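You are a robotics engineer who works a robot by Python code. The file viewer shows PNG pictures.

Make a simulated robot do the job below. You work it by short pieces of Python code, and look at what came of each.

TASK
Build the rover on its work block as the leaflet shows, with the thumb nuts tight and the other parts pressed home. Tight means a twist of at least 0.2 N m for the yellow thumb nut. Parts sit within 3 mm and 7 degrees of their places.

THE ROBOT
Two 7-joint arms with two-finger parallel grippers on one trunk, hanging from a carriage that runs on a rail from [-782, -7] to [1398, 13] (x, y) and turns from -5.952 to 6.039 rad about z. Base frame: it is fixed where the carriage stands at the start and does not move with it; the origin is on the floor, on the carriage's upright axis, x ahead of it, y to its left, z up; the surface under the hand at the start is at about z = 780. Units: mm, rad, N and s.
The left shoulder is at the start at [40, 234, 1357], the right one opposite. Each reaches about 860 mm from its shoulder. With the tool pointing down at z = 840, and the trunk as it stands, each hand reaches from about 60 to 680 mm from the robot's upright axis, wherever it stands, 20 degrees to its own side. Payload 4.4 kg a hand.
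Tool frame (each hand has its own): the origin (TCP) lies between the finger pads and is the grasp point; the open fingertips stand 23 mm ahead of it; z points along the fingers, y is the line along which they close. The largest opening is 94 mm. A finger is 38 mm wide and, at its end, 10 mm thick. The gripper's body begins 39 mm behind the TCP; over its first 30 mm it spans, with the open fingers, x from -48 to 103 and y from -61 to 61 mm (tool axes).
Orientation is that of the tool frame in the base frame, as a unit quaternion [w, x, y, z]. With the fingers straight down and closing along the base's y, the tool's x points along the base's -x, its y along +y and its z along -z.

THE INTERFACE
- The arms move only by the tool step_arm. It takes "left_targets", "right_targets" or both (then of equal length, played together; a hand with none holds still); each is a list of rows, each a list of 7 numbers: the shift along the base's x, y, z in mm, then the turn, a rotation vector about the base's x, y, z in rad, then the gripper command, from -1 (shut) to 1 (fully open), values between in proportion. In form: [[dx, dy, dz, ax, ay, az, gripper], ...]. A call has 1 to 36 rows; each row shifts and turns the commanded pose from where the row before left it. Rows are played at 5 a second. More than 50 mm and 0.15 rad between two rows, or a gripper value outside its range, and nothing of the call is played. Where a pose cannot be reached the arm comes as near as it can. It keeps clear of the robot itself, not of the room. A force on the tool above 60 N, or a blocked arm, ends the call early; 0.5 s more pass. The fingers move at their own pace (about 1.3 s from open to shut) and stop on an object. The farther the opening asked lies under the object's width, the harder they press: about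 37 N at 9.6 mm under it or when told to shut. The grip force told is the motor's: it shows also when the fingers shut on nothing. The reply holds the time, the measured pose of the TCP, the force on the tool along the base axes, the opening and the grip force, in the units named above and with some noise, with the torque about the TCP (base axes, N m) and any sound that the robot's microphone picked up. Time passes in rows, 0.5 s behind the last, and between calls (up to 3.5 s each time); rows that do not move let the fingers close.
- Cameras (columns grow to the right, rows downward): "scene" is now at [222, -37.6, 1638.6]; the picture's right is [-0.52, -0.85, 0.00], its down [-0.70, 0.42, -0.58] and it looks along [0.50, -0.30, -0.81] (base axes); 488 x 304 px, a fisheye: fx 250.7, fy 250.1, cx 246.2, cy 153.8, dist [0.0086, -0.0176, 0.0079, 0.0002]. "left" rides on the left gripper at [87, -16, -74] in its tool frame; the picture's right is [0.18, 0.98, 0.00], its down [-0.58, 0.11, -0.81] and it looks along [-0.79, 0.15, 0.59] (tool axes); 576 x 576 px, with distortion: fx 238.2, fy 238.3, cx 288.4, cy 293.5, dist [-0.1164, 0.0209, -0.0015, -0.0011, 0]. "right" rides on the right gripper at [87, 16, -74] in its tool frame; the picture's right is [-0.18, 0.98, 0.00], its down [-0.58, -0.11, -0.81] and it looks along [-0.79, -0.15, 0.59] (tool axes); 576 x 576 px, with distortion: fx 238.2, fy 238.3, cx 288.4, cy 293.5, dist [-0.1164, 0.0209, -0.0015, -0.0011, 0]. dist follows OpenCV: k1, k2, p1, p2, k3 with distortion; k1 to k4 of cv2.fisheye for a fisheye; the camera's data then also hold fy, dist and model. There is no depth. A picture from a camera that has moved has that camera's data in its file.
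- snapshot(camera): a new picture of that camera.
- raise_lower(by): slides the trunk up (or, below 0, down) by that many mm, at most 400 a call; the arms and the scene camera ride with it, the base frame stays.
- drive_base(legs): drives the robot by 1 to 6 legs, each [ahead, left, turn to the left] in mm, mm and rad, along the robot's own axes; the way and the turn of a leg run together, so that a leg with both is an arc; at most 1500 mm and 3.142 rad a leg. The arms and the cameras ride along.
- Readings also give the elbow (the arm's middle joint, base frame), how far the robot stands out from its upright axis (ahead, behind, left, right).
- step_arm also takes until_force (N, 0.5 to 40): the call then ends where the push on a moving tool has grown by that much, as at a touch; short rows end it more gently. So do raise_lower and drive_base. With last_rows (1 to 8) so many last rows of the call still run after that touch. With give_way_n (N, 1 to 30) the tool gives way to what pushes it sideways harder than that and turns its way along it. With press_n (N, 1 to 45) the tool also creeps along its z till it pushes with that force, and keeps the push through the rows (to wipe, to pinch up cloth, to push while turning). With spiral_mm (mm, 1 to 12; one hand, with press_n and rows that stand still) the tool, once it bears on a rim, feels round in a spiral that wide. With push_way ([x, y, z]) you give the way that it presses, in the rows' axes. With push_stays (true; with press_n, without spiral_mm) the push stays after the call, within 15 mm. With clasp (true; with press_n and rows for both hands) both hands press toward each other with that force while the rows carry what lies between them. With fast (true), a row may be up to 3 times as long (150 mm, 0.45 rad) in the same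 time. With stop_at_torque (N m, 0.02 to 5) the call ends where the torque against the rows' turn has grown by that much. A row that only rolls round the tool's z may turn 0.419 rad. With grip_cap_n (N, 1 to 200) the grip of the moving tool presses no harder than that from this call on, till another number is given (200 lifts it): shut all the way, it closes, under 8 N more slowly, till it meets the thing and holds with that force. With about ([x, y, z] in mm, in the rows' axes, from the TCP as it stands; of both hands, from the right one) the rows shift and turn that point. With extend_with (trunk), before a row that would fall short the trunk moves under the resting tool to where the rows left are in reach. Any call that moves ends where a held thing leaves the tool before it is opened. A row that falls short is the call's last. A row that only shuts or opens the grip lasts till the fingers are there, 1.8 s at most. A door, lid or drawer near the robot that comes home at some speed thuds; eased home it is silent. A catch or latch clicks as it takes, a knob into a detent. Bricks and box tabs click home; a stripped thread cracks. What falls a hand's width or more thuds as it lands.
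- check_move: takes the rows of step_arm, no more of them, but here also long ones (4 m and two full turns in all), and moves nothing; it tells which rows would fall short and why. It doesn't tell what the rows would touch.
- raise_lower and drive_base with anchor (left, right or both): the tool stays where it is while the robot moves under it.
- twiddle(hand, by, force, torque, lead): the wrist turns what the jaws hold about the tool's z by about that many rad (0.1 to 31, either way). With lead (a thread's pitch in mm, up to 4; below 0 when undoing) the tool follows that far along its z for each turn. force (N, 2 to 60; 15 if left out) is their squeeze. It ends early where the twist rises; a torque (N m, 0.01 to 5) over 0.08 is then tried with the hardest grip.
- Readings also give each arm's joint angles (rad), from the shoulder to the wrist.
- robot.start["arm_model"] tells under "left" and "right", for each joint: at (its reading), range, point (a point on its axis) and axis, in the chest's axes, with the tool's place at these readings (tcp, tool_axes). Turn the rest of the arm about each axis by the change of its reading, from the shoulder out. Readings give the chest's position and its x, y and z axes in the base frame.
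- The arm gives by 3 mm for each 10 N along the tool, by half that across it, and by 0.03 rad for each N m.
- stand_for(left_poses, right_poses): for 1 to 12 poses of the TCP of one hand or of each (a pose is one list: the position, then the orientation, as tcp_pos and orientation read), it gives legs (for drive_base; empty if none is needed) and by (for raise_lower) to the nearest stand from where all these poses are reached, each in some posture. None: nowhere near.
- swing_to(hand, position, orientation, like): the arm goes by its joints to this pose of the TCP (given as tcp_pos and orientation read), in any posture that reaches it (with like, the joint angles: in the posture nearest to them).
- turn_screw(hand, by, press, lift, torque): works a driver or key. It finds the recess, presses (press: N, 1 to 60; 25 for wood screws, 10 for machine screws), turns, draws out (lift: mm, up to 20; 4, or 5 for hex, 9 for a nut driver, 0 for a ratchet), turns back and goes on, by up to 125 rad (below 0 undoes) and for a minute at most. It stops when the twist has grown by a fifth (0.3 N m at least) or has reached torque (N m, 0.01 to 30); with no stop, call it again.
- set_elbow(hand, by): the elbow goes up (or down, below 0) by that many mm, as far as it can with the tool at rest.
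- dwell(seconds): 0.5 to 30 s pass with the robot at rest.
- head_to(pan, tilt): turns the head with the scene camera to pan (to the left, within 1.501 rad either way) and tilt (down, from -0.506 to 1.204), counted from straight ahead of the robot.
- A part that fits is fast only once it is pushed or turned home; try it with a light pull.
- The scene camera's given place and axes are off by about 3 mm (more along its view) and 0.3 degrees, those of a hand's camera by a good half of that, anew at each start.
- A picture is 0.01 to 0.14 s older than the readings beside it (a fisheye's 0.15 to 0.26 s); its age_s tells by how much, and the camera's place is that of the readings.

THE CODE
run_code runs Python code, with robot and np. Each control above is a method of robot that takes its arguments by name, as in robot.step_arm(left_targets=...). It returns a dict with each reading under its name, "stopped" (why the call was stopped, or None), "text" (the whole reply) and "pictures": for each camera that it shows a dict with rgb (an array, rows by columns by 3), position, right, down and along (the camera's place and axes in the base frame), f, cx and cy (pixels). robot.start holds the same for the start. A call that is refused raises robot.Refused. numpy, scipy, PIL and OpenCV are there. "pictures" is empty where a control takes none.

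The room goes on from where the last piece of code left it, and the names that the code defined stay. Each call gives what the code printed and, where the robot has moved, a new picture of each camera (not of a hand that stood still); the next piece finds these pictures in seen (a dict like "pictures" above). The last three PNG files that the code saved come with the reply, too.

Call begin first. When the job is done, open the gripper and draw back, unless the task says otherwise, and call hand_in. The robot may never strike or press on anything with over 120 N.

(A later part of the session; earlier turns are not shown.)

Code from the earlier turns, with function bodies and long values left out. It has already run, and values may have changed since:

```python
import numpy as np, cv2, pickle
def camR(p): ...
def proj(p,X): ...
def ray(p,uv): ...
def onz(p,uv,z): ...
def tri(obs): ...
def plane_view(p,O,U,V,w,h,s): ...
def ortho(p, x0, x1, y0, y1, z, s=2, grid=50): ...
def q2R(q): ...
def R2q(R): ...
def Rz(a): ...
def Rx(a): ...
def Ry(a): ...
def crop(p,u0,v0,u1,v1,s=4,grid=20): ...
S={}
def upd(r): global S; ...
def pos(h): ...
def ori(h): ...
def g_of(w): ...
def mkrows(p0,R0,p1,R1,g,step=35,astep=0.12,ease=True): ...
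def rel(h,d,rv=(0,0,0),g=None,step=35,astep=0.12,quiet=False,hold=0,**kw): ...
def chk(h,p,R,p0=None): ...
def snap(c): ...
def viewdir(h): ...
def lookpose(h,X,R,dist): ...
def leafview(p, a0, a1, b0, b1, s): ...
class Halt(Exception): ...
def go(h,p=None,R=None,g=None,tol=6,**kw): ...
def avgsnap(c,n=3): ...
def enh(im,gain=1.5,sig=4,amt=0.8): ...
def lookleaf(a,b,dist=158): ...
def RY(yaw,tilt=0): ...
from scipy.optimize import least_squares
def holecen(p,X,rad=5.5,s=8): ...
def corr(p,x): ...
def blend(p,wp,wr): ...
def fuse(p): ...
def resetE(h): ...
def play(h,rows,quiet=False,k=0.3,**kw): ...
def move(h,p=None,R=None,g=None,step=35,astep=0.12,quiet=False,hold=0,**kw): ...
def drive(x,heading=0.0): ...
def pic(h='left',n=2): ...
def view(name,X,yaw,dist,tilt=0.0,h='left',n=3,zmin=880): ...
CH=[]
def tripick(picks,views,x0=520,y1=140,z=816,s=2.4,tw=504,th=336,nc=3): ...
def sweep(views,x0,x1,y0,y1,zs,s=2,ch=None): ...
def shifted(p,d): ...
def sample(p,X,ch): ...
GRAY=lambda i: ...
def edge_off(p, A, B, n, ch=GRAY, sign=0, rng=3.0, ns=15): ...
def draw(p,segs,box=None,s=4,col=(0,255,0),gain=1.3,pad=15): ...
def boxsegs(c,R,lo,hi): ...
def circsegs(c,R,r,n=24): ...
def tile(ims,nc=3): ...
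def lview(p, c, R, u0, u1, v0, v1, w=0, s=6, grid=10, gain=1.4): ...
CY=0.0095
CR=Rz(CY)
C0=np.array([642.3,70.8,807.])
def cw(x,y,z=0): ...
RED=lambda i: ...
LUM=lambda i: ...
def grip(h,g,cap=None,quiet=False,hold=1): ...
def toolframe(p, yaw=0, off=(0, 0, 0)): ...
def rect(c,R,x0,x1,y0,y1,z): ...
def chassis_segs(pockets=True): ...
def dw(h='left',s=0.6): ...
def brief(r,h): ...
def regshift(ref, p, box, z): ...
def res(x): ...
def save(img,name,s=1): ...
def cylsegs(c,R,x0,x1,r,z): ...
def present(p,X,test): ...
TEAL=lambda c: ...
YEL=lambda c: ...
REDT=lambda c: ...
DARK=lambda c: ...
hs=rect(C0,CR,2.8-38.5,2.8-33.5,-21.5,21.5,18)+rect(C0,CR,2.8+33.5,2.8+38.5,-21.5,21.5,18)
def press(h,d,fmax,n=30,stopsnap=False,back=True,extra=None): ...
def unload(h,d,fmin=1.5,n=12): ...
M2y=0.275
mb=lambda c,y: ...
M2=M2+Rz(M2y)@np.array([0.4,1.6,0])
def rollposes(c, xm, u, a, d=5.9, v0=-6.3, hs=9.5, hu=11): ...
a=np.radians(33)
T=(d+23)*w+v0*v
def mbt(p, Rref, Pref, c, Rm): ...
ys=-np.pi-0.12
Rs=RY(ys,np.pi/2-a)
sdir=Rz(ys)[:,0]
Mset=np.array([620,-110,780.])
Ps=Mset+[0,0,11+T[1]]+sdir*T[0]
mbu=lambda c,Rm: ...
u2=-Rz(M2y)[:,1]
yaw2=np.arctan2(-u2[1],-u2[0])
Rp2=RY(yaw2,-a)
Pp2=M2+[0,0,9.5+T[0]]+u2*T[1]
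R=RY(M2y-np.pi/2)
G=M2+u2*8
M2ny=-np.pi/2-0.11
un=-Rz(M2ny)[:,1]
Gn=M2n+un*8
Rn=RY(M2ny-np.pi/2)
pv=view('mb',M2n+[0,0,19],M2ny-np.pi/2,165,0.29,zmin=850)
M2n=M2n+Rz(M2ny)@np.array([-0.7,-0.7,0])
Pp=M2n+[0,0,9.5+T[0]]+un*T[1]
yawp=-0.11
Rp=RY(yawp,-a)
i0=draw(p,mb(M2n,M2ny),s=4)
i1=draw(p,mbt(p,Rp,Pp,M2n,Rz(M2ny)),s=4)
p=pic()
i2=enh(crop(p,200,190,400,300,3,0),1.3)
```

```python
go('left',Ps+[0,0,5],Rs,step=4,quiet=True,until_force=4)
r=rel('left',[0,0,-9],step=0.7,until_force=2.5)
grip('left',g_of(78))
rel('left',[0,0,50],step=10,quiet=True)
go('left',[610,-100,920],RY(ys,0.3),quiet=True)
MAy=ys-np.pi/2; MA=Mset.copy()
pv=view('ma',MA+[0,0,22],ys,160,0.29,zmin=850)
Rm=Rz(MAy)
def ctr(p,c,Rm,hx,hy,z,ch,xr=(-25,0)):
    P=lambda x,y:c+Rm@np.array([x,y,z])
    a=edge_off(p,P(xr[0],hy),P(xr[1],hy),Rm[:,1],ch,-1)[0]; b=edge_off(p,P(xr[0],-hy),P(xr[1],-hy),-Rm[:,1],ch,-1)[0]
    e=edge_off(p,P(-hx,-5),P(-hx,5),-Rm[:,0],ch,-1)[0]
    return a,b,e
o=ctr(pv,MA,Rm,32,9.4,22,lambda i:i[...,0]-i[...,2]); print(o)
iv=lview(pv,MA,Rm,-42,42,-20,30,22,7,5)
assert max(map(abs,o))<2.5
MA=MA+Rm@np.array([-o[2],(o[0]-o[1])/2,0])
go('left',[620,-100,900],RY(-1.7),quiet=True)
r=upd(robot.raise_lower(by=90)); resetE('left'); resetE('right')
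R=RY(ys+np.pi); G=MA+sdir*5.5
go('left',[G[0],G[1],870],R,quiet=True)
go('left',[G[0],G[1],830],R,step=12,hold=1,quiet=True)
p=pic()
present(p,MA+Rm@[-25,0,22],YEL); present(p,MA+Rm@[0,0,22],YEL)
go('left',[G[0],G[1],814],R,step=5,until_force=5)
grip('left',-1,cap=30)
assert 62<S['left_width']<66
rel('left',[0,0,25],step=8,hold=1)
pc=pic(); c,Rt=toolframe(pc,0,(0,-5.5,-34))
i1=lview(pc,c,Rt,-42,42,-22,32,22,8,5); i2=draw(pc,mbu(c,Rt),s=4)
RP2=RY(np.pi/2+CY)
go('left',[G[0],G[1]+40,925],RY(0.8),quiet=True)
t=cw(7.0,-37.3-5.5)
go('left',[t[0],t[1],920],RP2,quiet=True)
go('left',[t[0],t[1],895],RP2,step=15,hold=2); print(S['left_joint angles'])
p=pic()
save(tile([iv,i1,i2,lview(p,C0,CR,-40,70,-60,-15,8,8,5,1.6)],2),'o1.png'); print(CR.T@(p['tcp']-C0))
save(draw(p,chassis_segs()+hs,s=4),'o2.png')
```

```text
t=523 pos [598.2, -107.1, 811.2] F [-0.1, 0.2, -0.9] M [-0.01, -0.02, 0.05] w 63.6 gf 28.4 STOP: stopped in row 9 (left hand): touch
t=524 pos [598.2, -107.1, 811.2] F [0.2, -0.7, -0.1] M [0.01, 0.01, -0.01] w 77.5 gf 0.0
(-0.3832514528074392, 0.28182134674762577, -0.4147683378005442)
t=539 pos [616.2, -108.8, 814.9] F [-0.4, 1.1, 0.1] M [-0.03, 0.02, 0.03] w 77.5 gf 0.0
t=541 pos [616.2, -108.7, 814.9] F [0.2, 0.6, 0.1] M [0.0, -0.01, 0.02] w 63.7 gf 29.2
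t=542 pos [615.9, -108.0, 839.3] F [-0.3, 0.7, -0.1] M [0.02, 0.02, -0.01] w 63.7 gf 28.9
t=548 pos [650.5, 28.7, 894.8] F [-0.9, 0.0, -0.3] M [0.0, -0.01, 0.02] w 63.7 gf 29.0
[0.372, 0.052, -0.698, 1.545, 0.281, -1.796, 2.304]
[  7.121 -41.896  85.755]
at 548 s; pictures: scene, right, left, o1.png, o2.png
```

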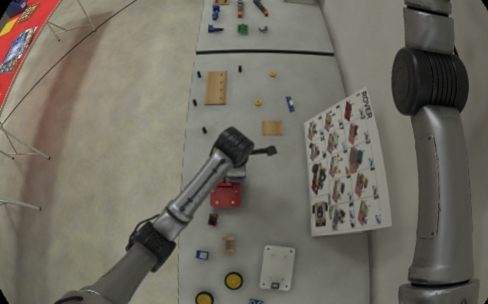

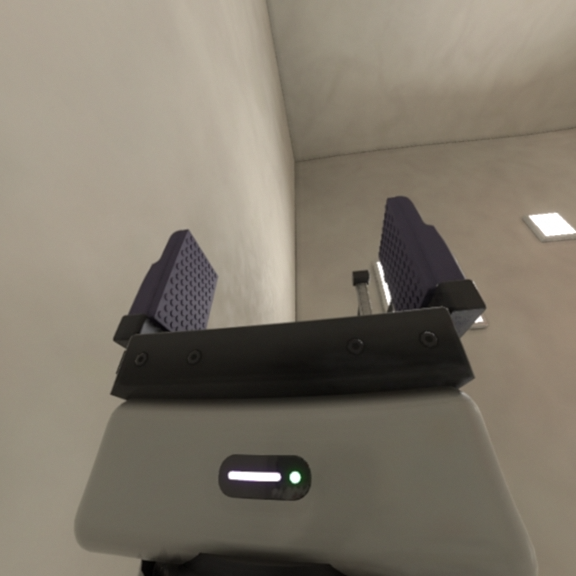

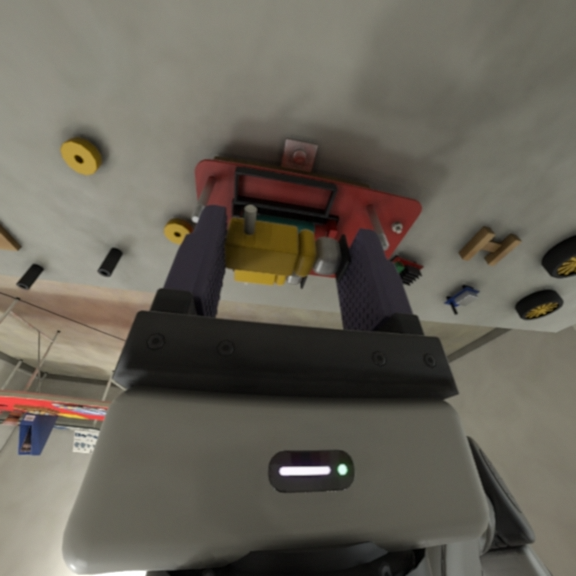

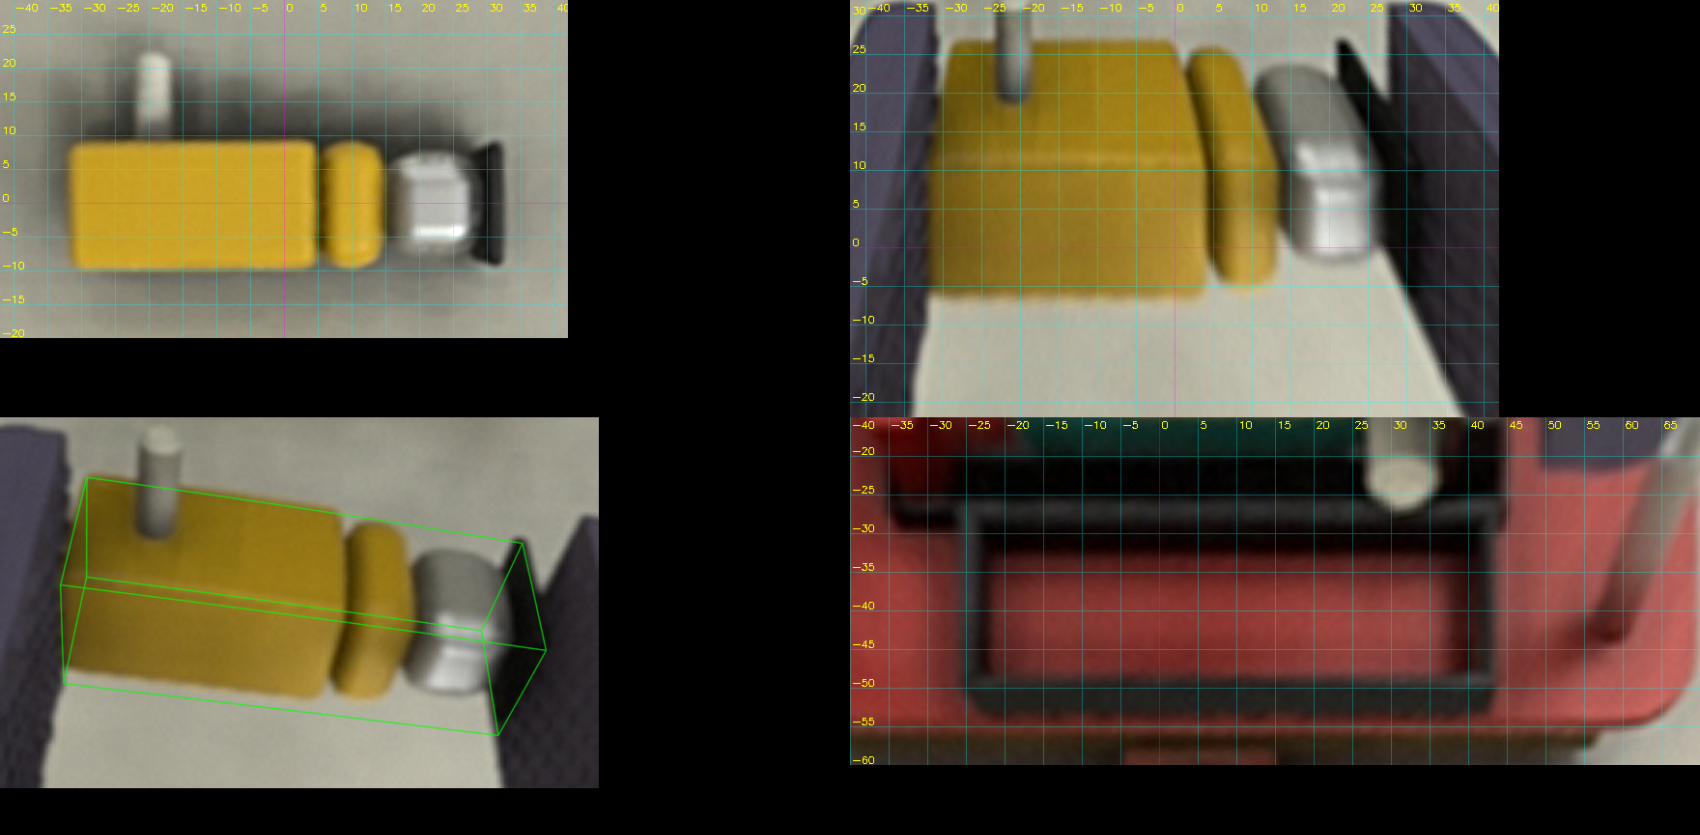

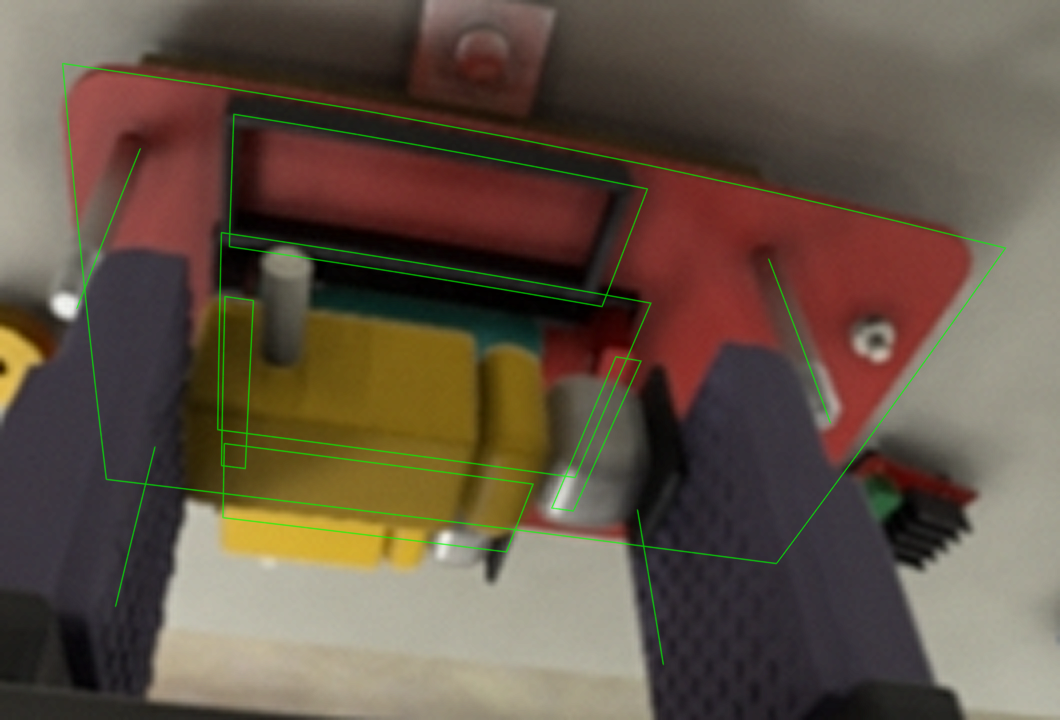

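```python
t=cw(8.0,-37.3-4.9)
go('left',[t[0],t[1],856],RP2,step=5,hold=1,until_force=3)
p=pic(); c,Rt=toolframe(p,0,(0,-4.2,-34.5)); print(CR.T@(p['tcp']-C0), CR.T@(c-C0))
save(tile([draw(p,chassis_segs()+hs,s=4,box=[180,150,420,310]),lview(p,C0,CR,-40,70,-60,-15,8,8,5,1.6)],2),'o1.png')
```

```text
t=550 pos [651.1, 29.4, 856.4] F [0.9, -0.2, -0.5] M [0.01, 0.0, -0.04] w 63.7 gf 28.6
[  7.929 -41.831  47.113] [  7.912 -37.626  12.613]
at 550 s; pictures: scene, left, o1.png
```

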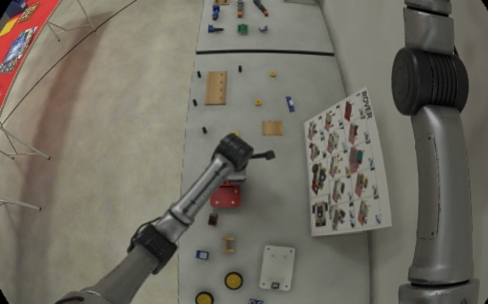

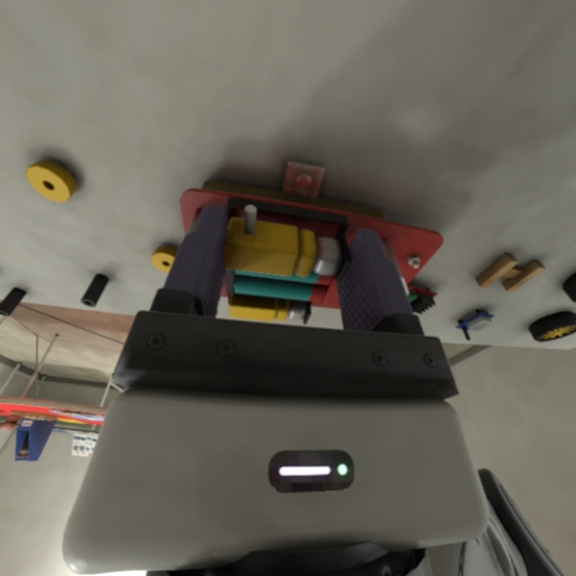

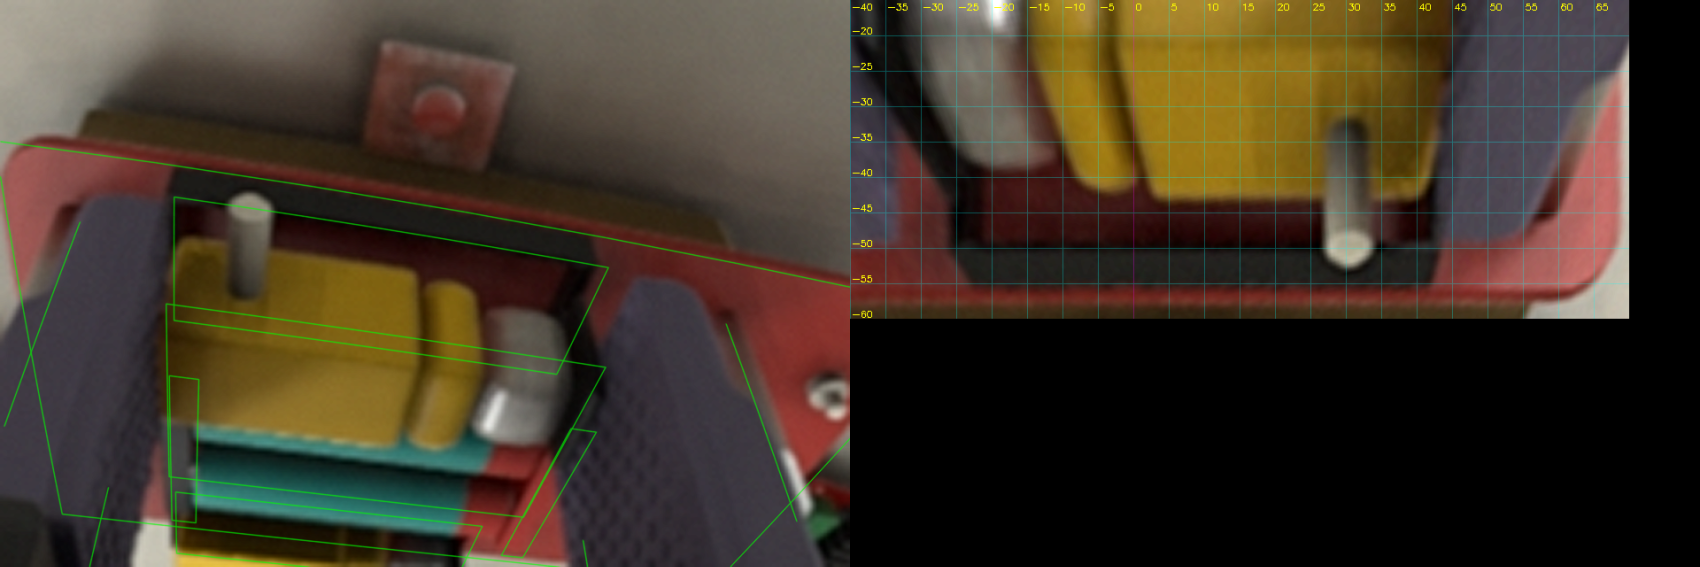

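```python
rel('left',[0.6,-0.5,0],quiet=True)
sn=press('left',[0,0,-1.2],6,n=16)
p=pic(); save(draw(p,chassis_segs()+hs,s=4,box=[180,150,420,310]),'o1.png')
```

```text
857.4:-0.9(1) | 854.1:0.8(0) | 852.7:0.1(1) | 852.3:-0.5(1) | 850.5:0.6(0) | 849.9:-0.2(1) | 849.0:0.2(1) | 846.9:0.0(0) | 846.5:-0.5(0) | 843.7:-1.3(1) | 844.0:-1.3(0) | 843.8:2.0(1) | 843.8:4.9(0) | 843.8:7.4(0)
t=560 pos [651.6, 28.5, 843.8] F [-0.1, 0.3, 7.4] M [0.06, 0.03, 0.01] w 63.7 gf 28.3
at 560 s; pictures: scene, left, o1.png
```

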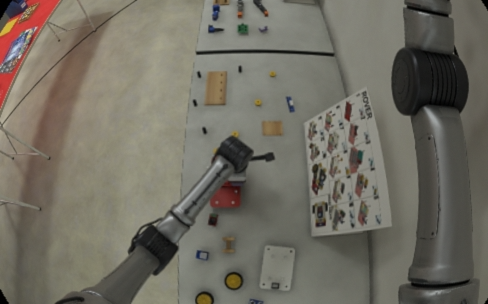

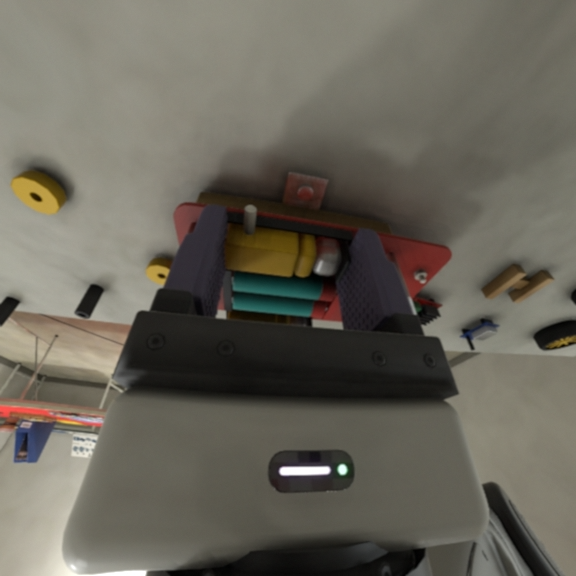

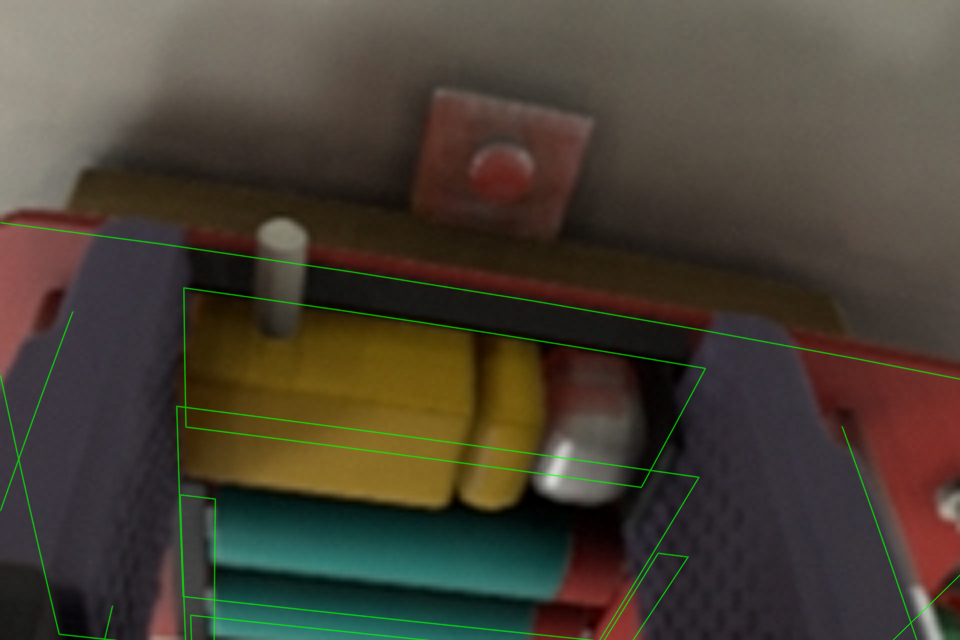

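```python
sn=press('left',[0,0,-1.2],14,n=5)
unload('left',[0,0,1])
grip('left',g_of(67.5))
rel('left',[0,0,70],step=6,until_force=4); resetE('left')
grip('left',1,quiet=True)
PV=[view('pg%d'%i,cw(-75,0,5),yaw,dist,tilt,zmin=895) for i,(yaw,dist,tilt) in enumerate([(1.2,200,0.29),(0,200,0.1),(0,215,-0.45),(-1.57,200,0.2),(-1.57,225,-0.4),(-3.0,200,0.29)])]
save(tile([lview(p,C0,CR,-105,-50,-45,45,9,6,5) for p in PV],6),'o1.png')
save(tile([enh(crop(PV[2],200,40,400,190,4,0),1.4),enh(crop(PV[4],200,40,400,190,4,0),1.4)],2),'o2.png')
print([np.round(CR.T@(p['position']-C0)) for p in PV])
```

```text
843.7:10.6(3) | 843.7:13.5(3) | 843.4:18.5(4)
t=562 pos [651.7, 28.8, 843.4] F [-3.7, 0.9, 18.5] M [0.09, 0.05, 0.0] w 63.7 gf 29.0
t=565 pos [651.2, 28.9, 843.6] F [0.0, 0.0, 1.3] M [0.0, -0.06, 0.01] w 63.7 gf 28.6
t=566 pos [651.2, 28.9, 843.6] F [1.2, 0.4, -0.1] M [0.02, 0.02, -0.01] w 67.9 gf 0.1
t=569 pos [651.2, 29.5, 912.9] F [-0.5, 0.7, -0.8] M [0.0, -0.01, -0.01] w 67.9 gf 0.0
[array([-67.,  -7., 203.]), array([-115.,  -11.,  200.]), array([-222.,  -10.,  162.]), array([-86.,  20., 203.]), array([-88., 145., 175.]), array([-75.,  11., 203.])]
at 585 s; pictures: scene, left, o1.png, o2.png
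```

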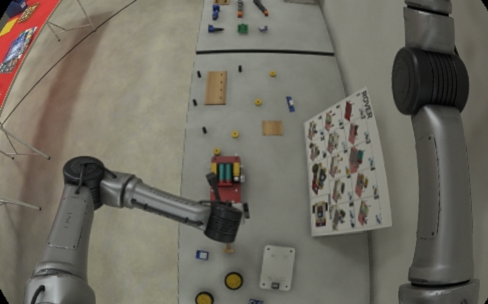

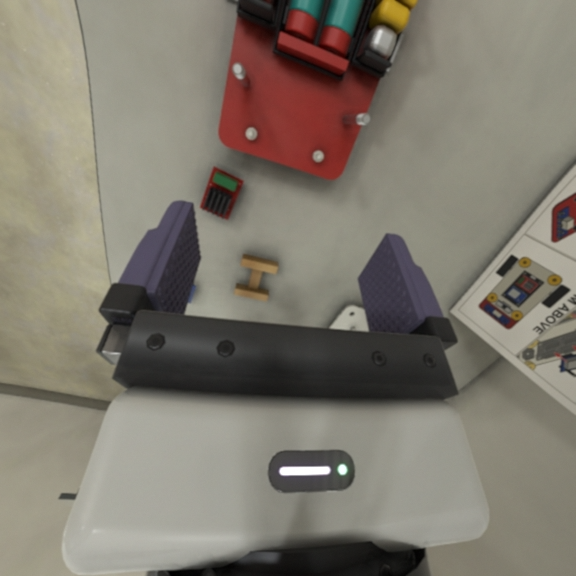

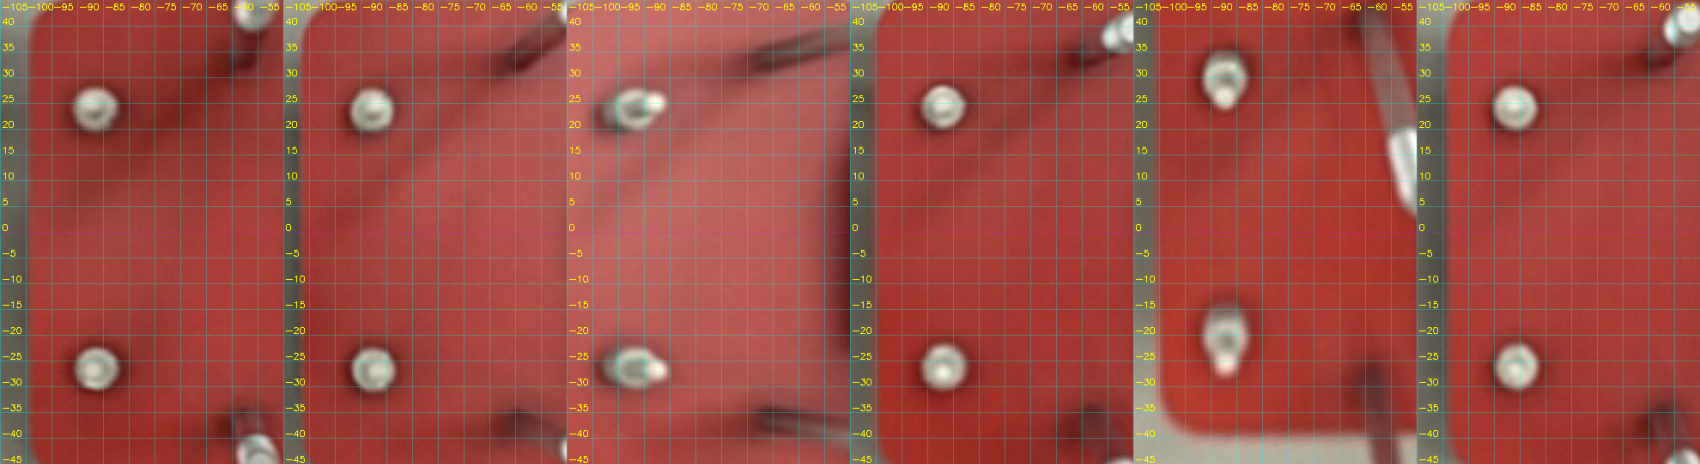

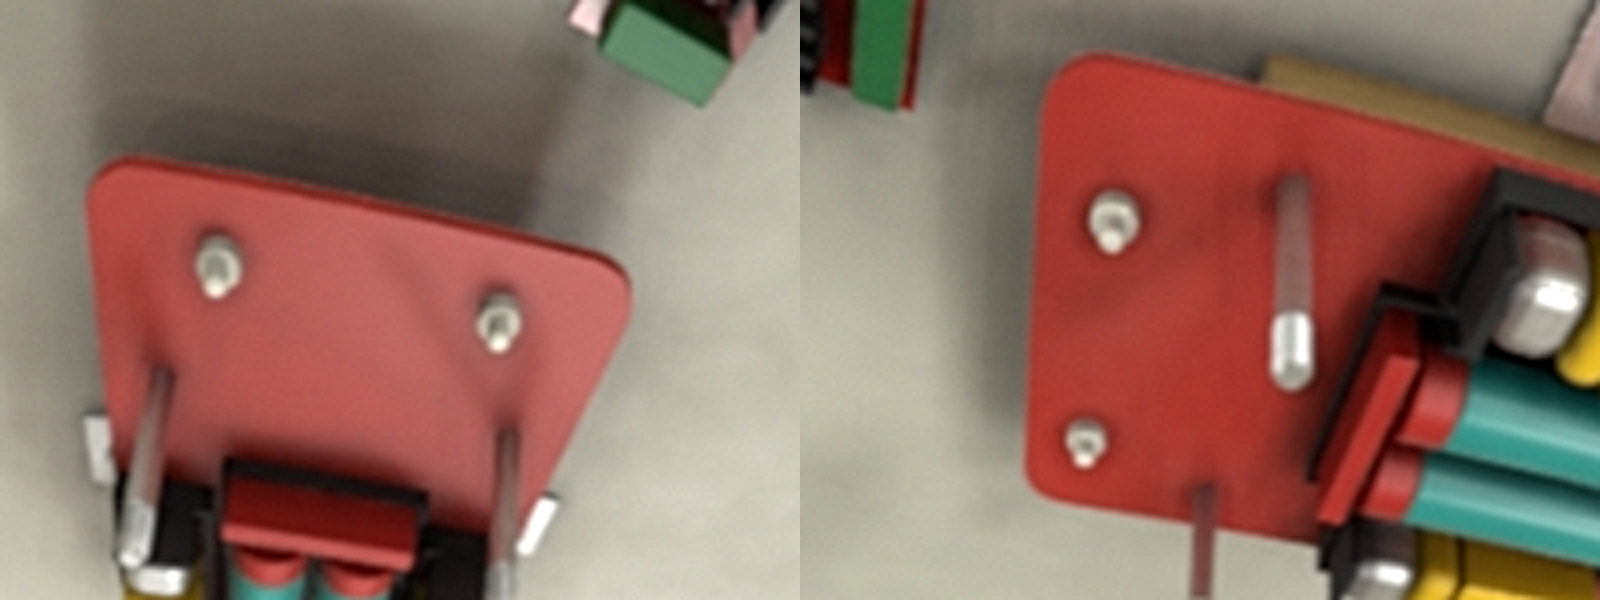

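```python
def RATIO(i): return 100*(i[...,0]-i[...,1])/(i[...,0]+i[...,1]+10)
def fit_edges(p,c,R,edges,ch,free=(0,1,2,3),rng=4,verbose=False):
    # edges: (x0,y0,x1,y1,z,nx,ny,sign) in the frame (c,R). Returns dx,dy,dz,dyaw of the frame
    c=np.array(c,float); tot=np.zeros(4)
    for it in range(3):
        A=[];b=[]
        for x0,y0,x1,y1,z,nx,ny,sg in edges:
            P0=c+R@np.array([x0,y0,z],float); P1=c+R@np.array([x1,y1,z],float); n=R@np.array([nx,ny,0.])
            uv=proj(p,np.array([P0,P1]))
            if uv.min()<6 or uv.max()>570: continue
            o,g=edge_off(p,P0,P1,n,ch,sg,rng if it==0 else 2.5)
            if np.isnan(o): continue
            M=(P0+P1)/2; v=M-p['position']; v=v/-(v@R[:,2]); m=R.T@(M-c)
            A.append([nx,ny,v@n,(-m[1]*nx+m[0]*ny)/50]); b.append(o)
        A=np.array(A)[:,list(free)]; b=np.array(b)
        s=least_squares(lambda x:np.r_[A@x-b,x*0.02],np.zeros(len(free)),loss='cauchy',f_scale=0.4).x
        x=np.zeros(4); x[list(free)]=s; x[3]/=50
        c=c+R@x[:3]; R=R@Rz(x[3]); tot+=x
    if verbose: print('  fit',np.round(tot[:3],2),'yaw %.4f'%tot[3],'res',np.round(A@s-b,1))
    return tot
PLATE=[(-104,-38,-104,-15,0,-1,0,-1),(-104,-12,-104,12,0,-1,0,-1),(-104,15,-104,38,0,-1,0,-1),(71,-25,71,-5,0,1,0,-1),(71,5,71,25,0,1,0,-1)]+[(a,50*s,b,50*s,0,0,s,-1) for s in(1,-1) for a,b in[(-92,-80),(-80,-68),(-52,-40)]]
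for i in (0,1,3,5): fit_edges(PV[i],C0,CR,PLATE,RATIO,verbose=True)
for i in (0,4,5,7): fit_edges(CH[i],C0,CR,PLATE,RATIO,verbose=True)
go('left',[600,60,980],RY(-1.57),quiet=True)
drive(560)
L0=np.array([946,-172,780.]); Ly=-1.42
go('left',[930,-100,960],RY(-1.57),quiet=True)
LV=[view('l%d'%i,L0+[0,0,2],yaw,dist,tilt,zmin=845) for i,(yaw,dist,tilt) in enumerate([(Ly,170,0.15),(Ly,175,-0.4),(Ly-np.pi/2,160,0.28),(Ly-np.pi/2,165,-0.3)])]
save(tile([lview(p,L0,Rz(Ly),-20,20,-42,42,1.6,10,5) for p in LV],4),'o1.png')
print([np.round(Rz(-Ly)@(p['position']-L0)) for p in LV])
```

```text
fit [ 2.69 -1.09 -1.47] yaw 0.0016 res [ 0.1 -0.2  0.   0.2 -0.9  0.1  0.  -0.1 -0.   0.  -0. ]
  fit [ 3.11 -0.94 -1.72] yaw 0.0047 res [ 0.1 -0.   0.   0.9 -0.   0.  -0.  -0.5 -0.   0.  -0.5]
  fit [ 2.75 -1.06 -1.04] yaw 0.0058 res [ 0.1 -0.1  0.1  0.3 -0.1 -0.  -0.1 -0.1 -0.2 -0.  -0. ]
  fit [ 3.42 -0.99 -1.97] yaw 0.0059 res [ 0.1 -0.1  0.   0.1 -0.  -0.   0.   0.1 -0.1]
  fit [ 0.62  0.81 -1.35] yaw -0.0003 res [ 0.2  0.  -0.1  0.3 -0.1 -0.  -0.1 -0.1 -0.   0.1 -0.3]
  fit [-0.08 -0.26 -0.99] yaw -0.0036 res [ 0.1 -0.  -0.1  0.3 -0.4  0.1  0.  -0.1  0.1  0.  -0.1]
  fit [ 2.04 -1.67 -1.99] yaw -0.0071 res [ 1.1 -0.2  0.1  0.  -0.2  0.1 -0.1]
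  fit [ 0.09 -0.17 -1.56] yaw -0.0012 res [ 0.1  0.  -0.2  0.2 -0.4  0.   0.3 -0.2  0.2  0.  -0.1]
base [561.8, 6.5, -0.002] None
t=594 pos [955.9, -197.7, 879.4] F [0.3, 0.9, 0.3] M [0.02, -0.01, -0.02] w 93.9 gf 0.1 | left hand out of reach, approached as far as the arm can: row 5 (row 5: the arm would meet the robot's body; short by 10.0 mm and 0.017 rad)
Traceback (most recent call last):
  File "code63", line 29, in <module>
    LV=[view('l%d'%i,L0+[0,0,2],yaw,dist,tilt,zmin=845) for i,(yaw,dist,tilt) in enumerate([(Ly,170,0.15),(Ly,175,-0.4),(Ly-np.pi/2,160,0.28),(Ly-np.pi/2,165,-0.3)])]
        ~~~~^^^^^^^^^^^^^^^^^^^^^^^^^^^^^^^^^^^^^^^^^^^
  File "code12", line 6, in go
    brief(r,h); raise Halt('move fell short')
                ^^^^^^^^^^^^^^^^^^^^^^^^^^^^^
Halt: move fell short
at 594 s; pictures: scene, right, left
```

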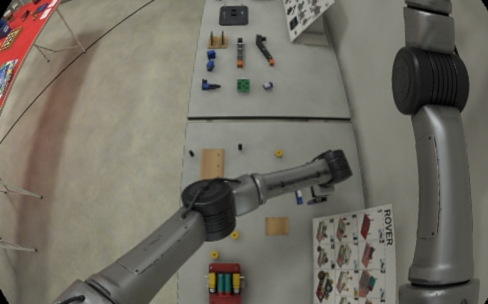

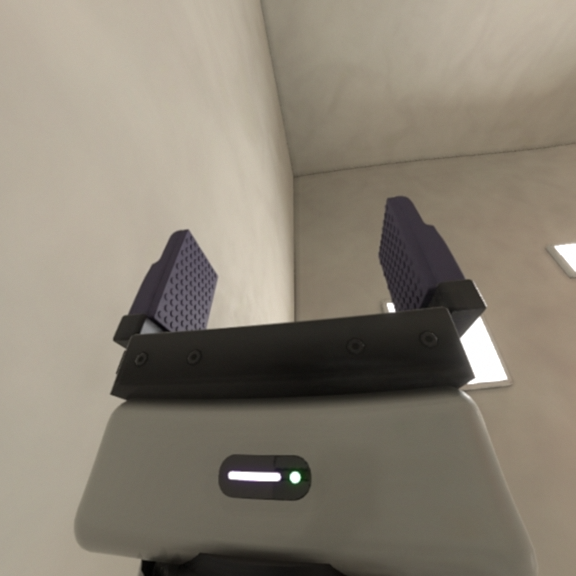

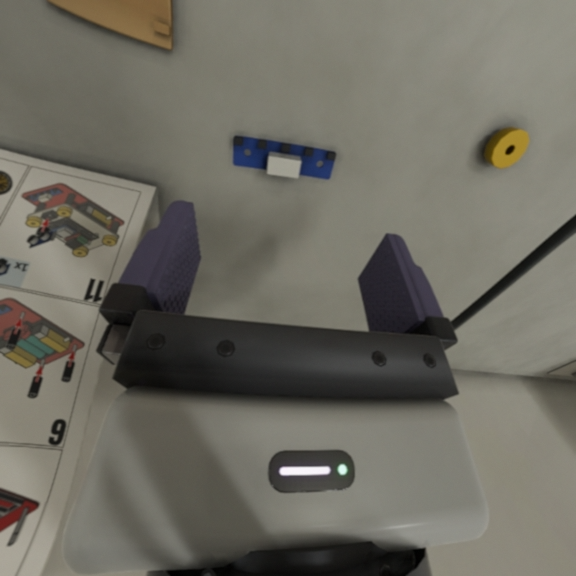

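```python
C00=C0.copy(); CY0=CY
def setC(d):
    global C0,CR,CY
    C0=C0+CR@np.array([d[0],d[1],0]); CY+=d[3]; CR=Rz(CY); print('chassis',C0,'yaw %.4f'%CY,'from start',(C0-C00)[:2])
setC([2.8,-1.0,0,0.0055])
go('left',[945,-130,930],RY(-1.5),quiet=True)
drive(470)
go('left',[930,-130,930],RY(-1.5),quiet=True)
LV=[view('l%d'%i,L0+[0,0,2],yaw,dist,tilt,zmin=845) for i,(yaw,dist,tilt) in enumerate([(Ly,170,0.1),(Ly,175,-0.4),(Ly-np.pi/2,160,0.1),(Ly-np.pi/2,165,-0.3)])]
save(tile([lview(p,L0,Rz(Ly),-20,20,-42,42,1.6,10,5) for p in LV],4),'o1.png')
print([np.round(Rz(-Ly)@(p['position']-L0)) for p in LV])
```

```text
chassis [645.109  69.827 809.3  ] yaw 0.0150 from start [ 2.809 -0.973]
base [466.7, 1.2, 0.002] None
t=600 pos [949.0, -184.4, 890.6] F [-0.1, -0.3, -0.1] M [0.01, -0.03, -0.02] w 93.9 gf 0.1 | left hand out of reach, approached as far as the arm can: row 4 (row 4: joint 2 at its end (1 is at the shoulder); short by 27.0 mm and 0.035 rad)
Traceback (most recent call last):
  File "code64", line 10, in <module>
    LV=[view('l%d'%i,L0+[0,0,2],yaw,dist,tilt,zmin=845) for i,(yaw,dist,tilt) in enumerate([(Ly,170,0.1),(Ly,175,-0.4),(Ly-np.pi/2,160,0.1),(Ly-np.pi/2,165,-0.3)])]
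        ~~~~^^^^^^^^^^^^^^^^^^^^^^^^^^^^^^^^^^^^^^^^^^^
  File "code12", line 6, in go
    brief(r,h); raise Halt('move fell short')
                ^^^^^^^^^^^^^^^^^^^^^^^^^^^^^
Halt: move fell short
at 600 s; pictures: scene, right, left
```

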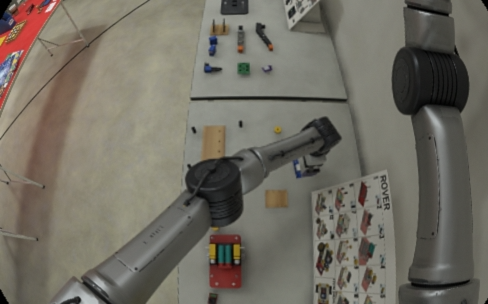

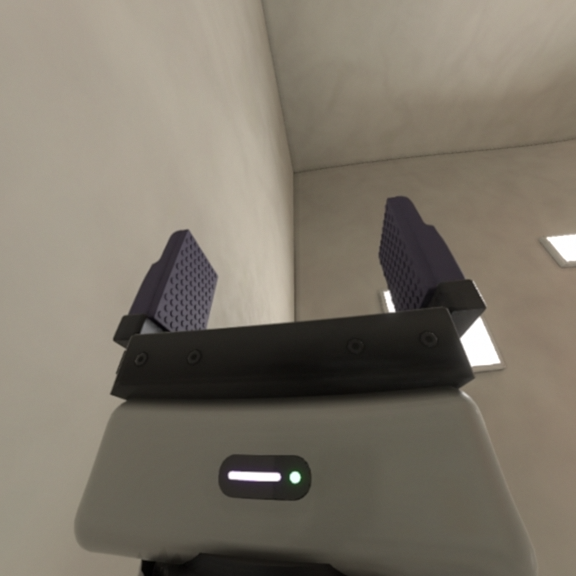

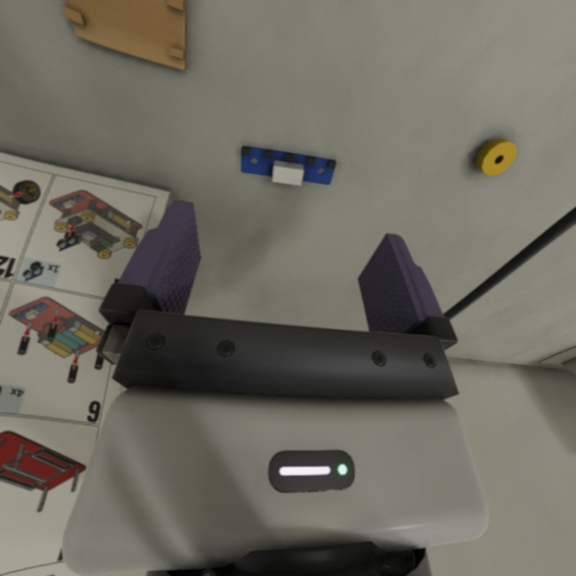

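```python
go('left',[930,-100,960],RY(-1.5),quiet=True)
def stand(h,poses):
    r=robot.stand_for(**{h+'_poses':[[*map(float,p),*R2q(R)] for p,R in poses]}); print(r['text']); return r
vs=[(Ly,170,0.0),(Ly,175,-0.4),(Ly-np.pi/2,160,0.1),(Ly-np.pi/2,165,-0.3)]
poses=[(lookpose('left',L0,RY(y,t),d),RY(y,t)) for y,d,t in vs]+[(L0+[1,-4,28],RY(Ly-np.pi/2))]
stand('left',poses)
def trunk(by):
    r=upd(robot.raise_lower(by=by)); resetE('left'); resetE('right'); print('chest',S['chest position'],r.get('stopped'))
go('left',[930,-60,1040],RY(-1.5),quiet=True)
trunk(-110); drive(540)
for p_,R_ in poses: print(chk('left',p_,R_))
```

```text
legs: [[142.8, 1.1, 0.0]]
by: -200.0
chest [468.5, 4.6, 1242.4] None
base [540.4, 7.6, 0.0] None
every row is in reach
every row is in reach
every row is in reach
every row is in reach
every row is in reach
at 606 s; pictures: scene, right, left
```

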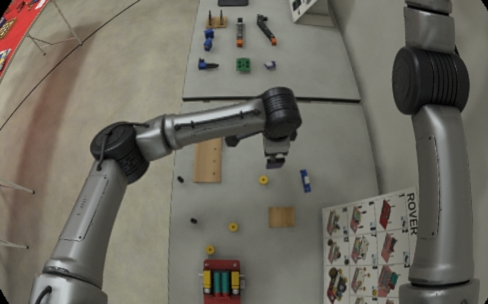

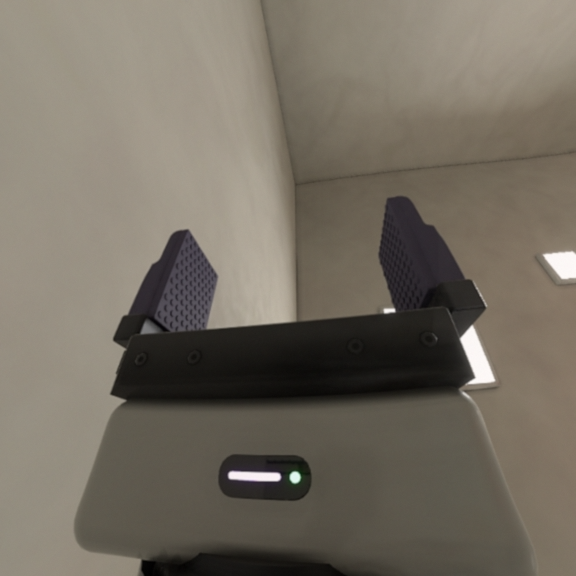

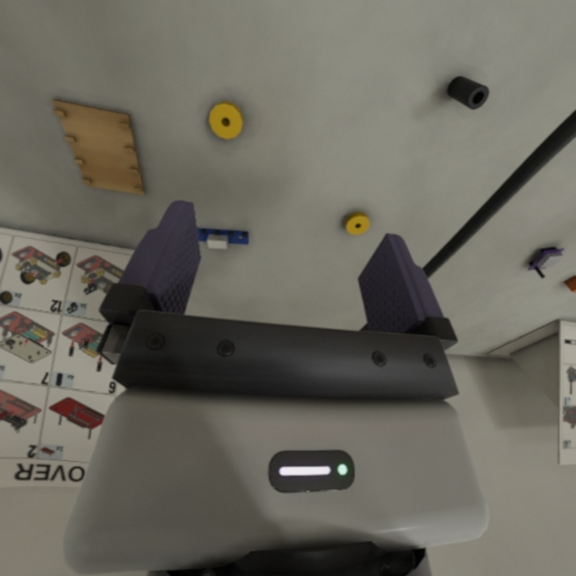

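```python
LV=[view('l%d'%i,L0+[0,0,2],yaw,dist,tilt,zmin=845) for i,(yaw,dist,tilt) in enumerate(vs)]
save(tile([lview(p,L0,Rz(Ly),-20,20,-42,42,1.6,10,5) for p in LV],4),'o1.png')
print([np.round(Rz(-Ly)@(p['position']-L0)) for p in LV])
save(tile([lview(p,L0,Rz(Ly),-15,25,-22,22,12,10,5) for p in LV],4),'o2.png')
```

```text
[array([-49.,  -9., 163.]), array([-112.,   -9.,  134.]), array([ -9.,  32., 157.]), array([ -8.,  93., 138.])]
at 614 s; pictures: scene, left, o1.png, o2.png
```

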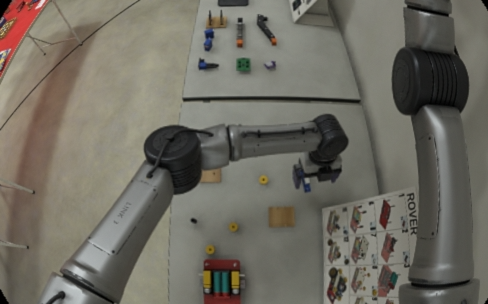

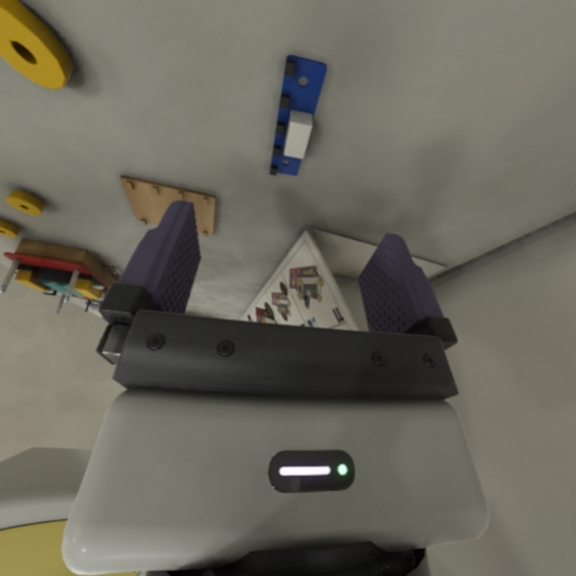

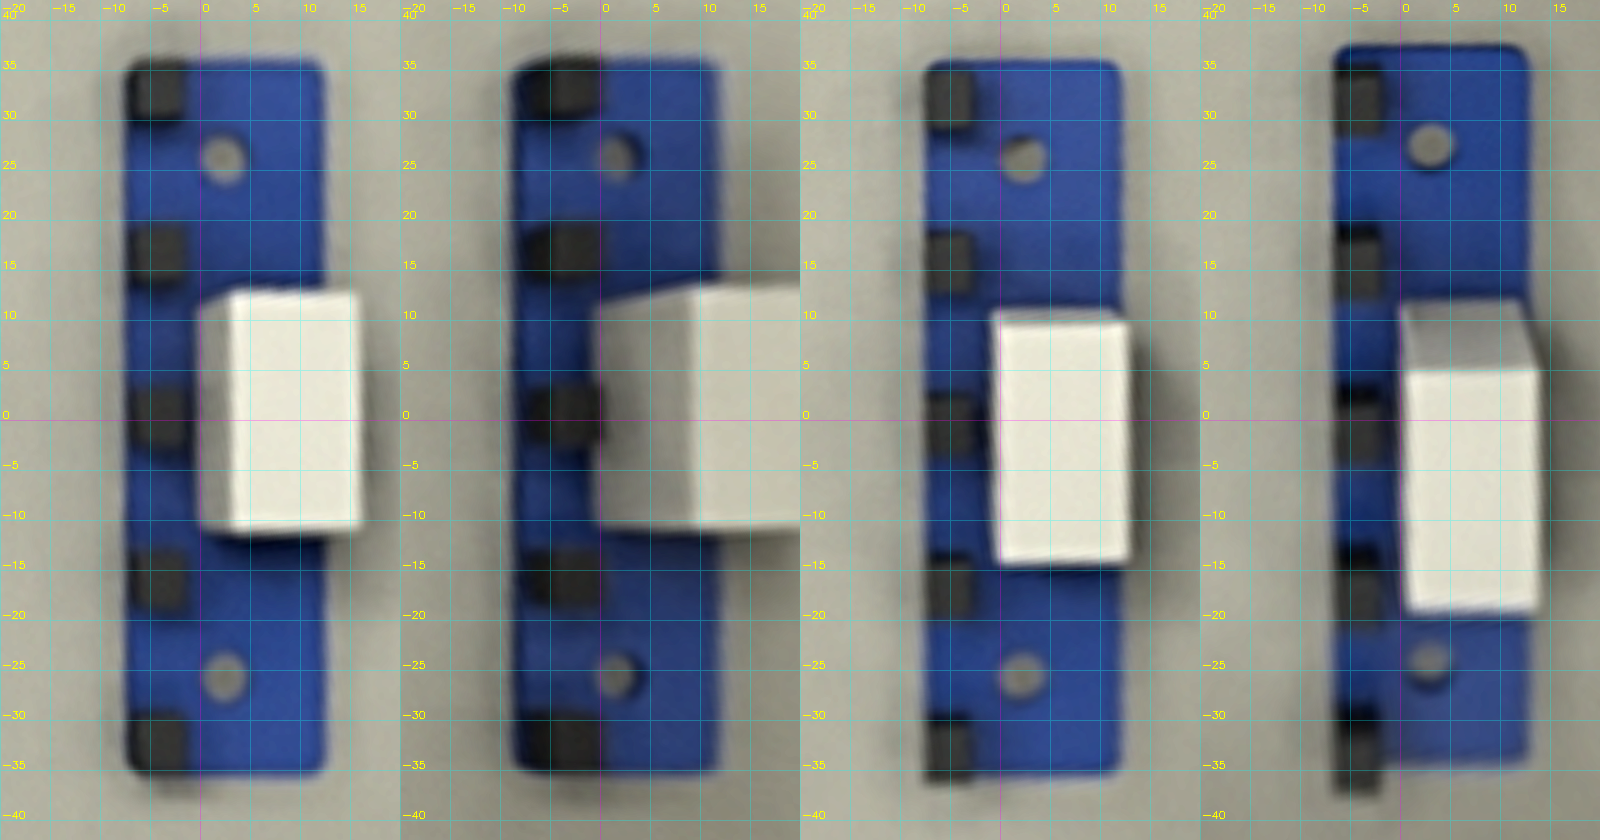

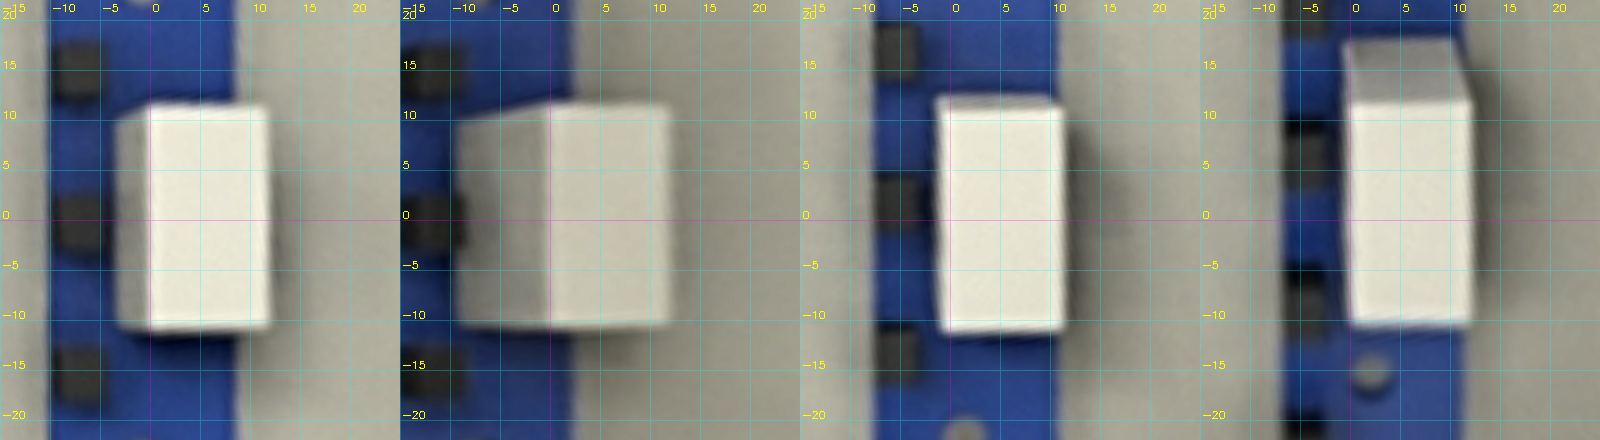

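```python
LR=Rz(Ly); G=L0+LR@np.array([5.8,0.3,0]); R=RY(Ly-np.pi/2)
go('left',[G[0],G[1],860],R,g=g_of(26),quiet=True,hold=3)
go('left',[G[0],G[1],825],R,step=10,hold=1,quiet=True)
p=pic(); i0=lview(p,G,LR,-20,20,-25,45,12,9,5)
WHITE=lambda c:c.min()>95
BLUE=lambda c:c[2]>1.4*c[0]
present(p,G+LR@[3,33,1.6],BLUE)
go('left',[G[0],G[1],809.3],R,step=4,until_force=4)
grip('left',-1,cap=35); assert 9<S['left_width']<14
rel('left',[0,0,25],step=8,hold=1)
pc=pic(); c,Rt=toolframe(pc,0,(0,0,-29.3))
save(tile([i0,lview(pc,c,Rt,-20,20,-25,45,1.6,9,5),lview(pc,c,Rt,-20,20,-25,45,12,9,5)],3),'o1.png')
```

```text
t=619 pos [947.1, -177.9, 810.4] F [0.2, 0.2, -0.5] M [0.04, 0.0, 0.01] w 25.8 gf 0.1
t=620 pos [946.9, -177.8, 810.3] F [-0.4, 0.5, 0.7] M [0.01, 0.01, -0.01] w 10.9 gf 37.0
t=622 pos [948.2, -177.1, 835.4] F [0.8, 0.0, 0.4] M [0.0, 0.01, 0.01] w 10.9 gf 36.7
at 622 s; pictures: scene, left, o1.png
```

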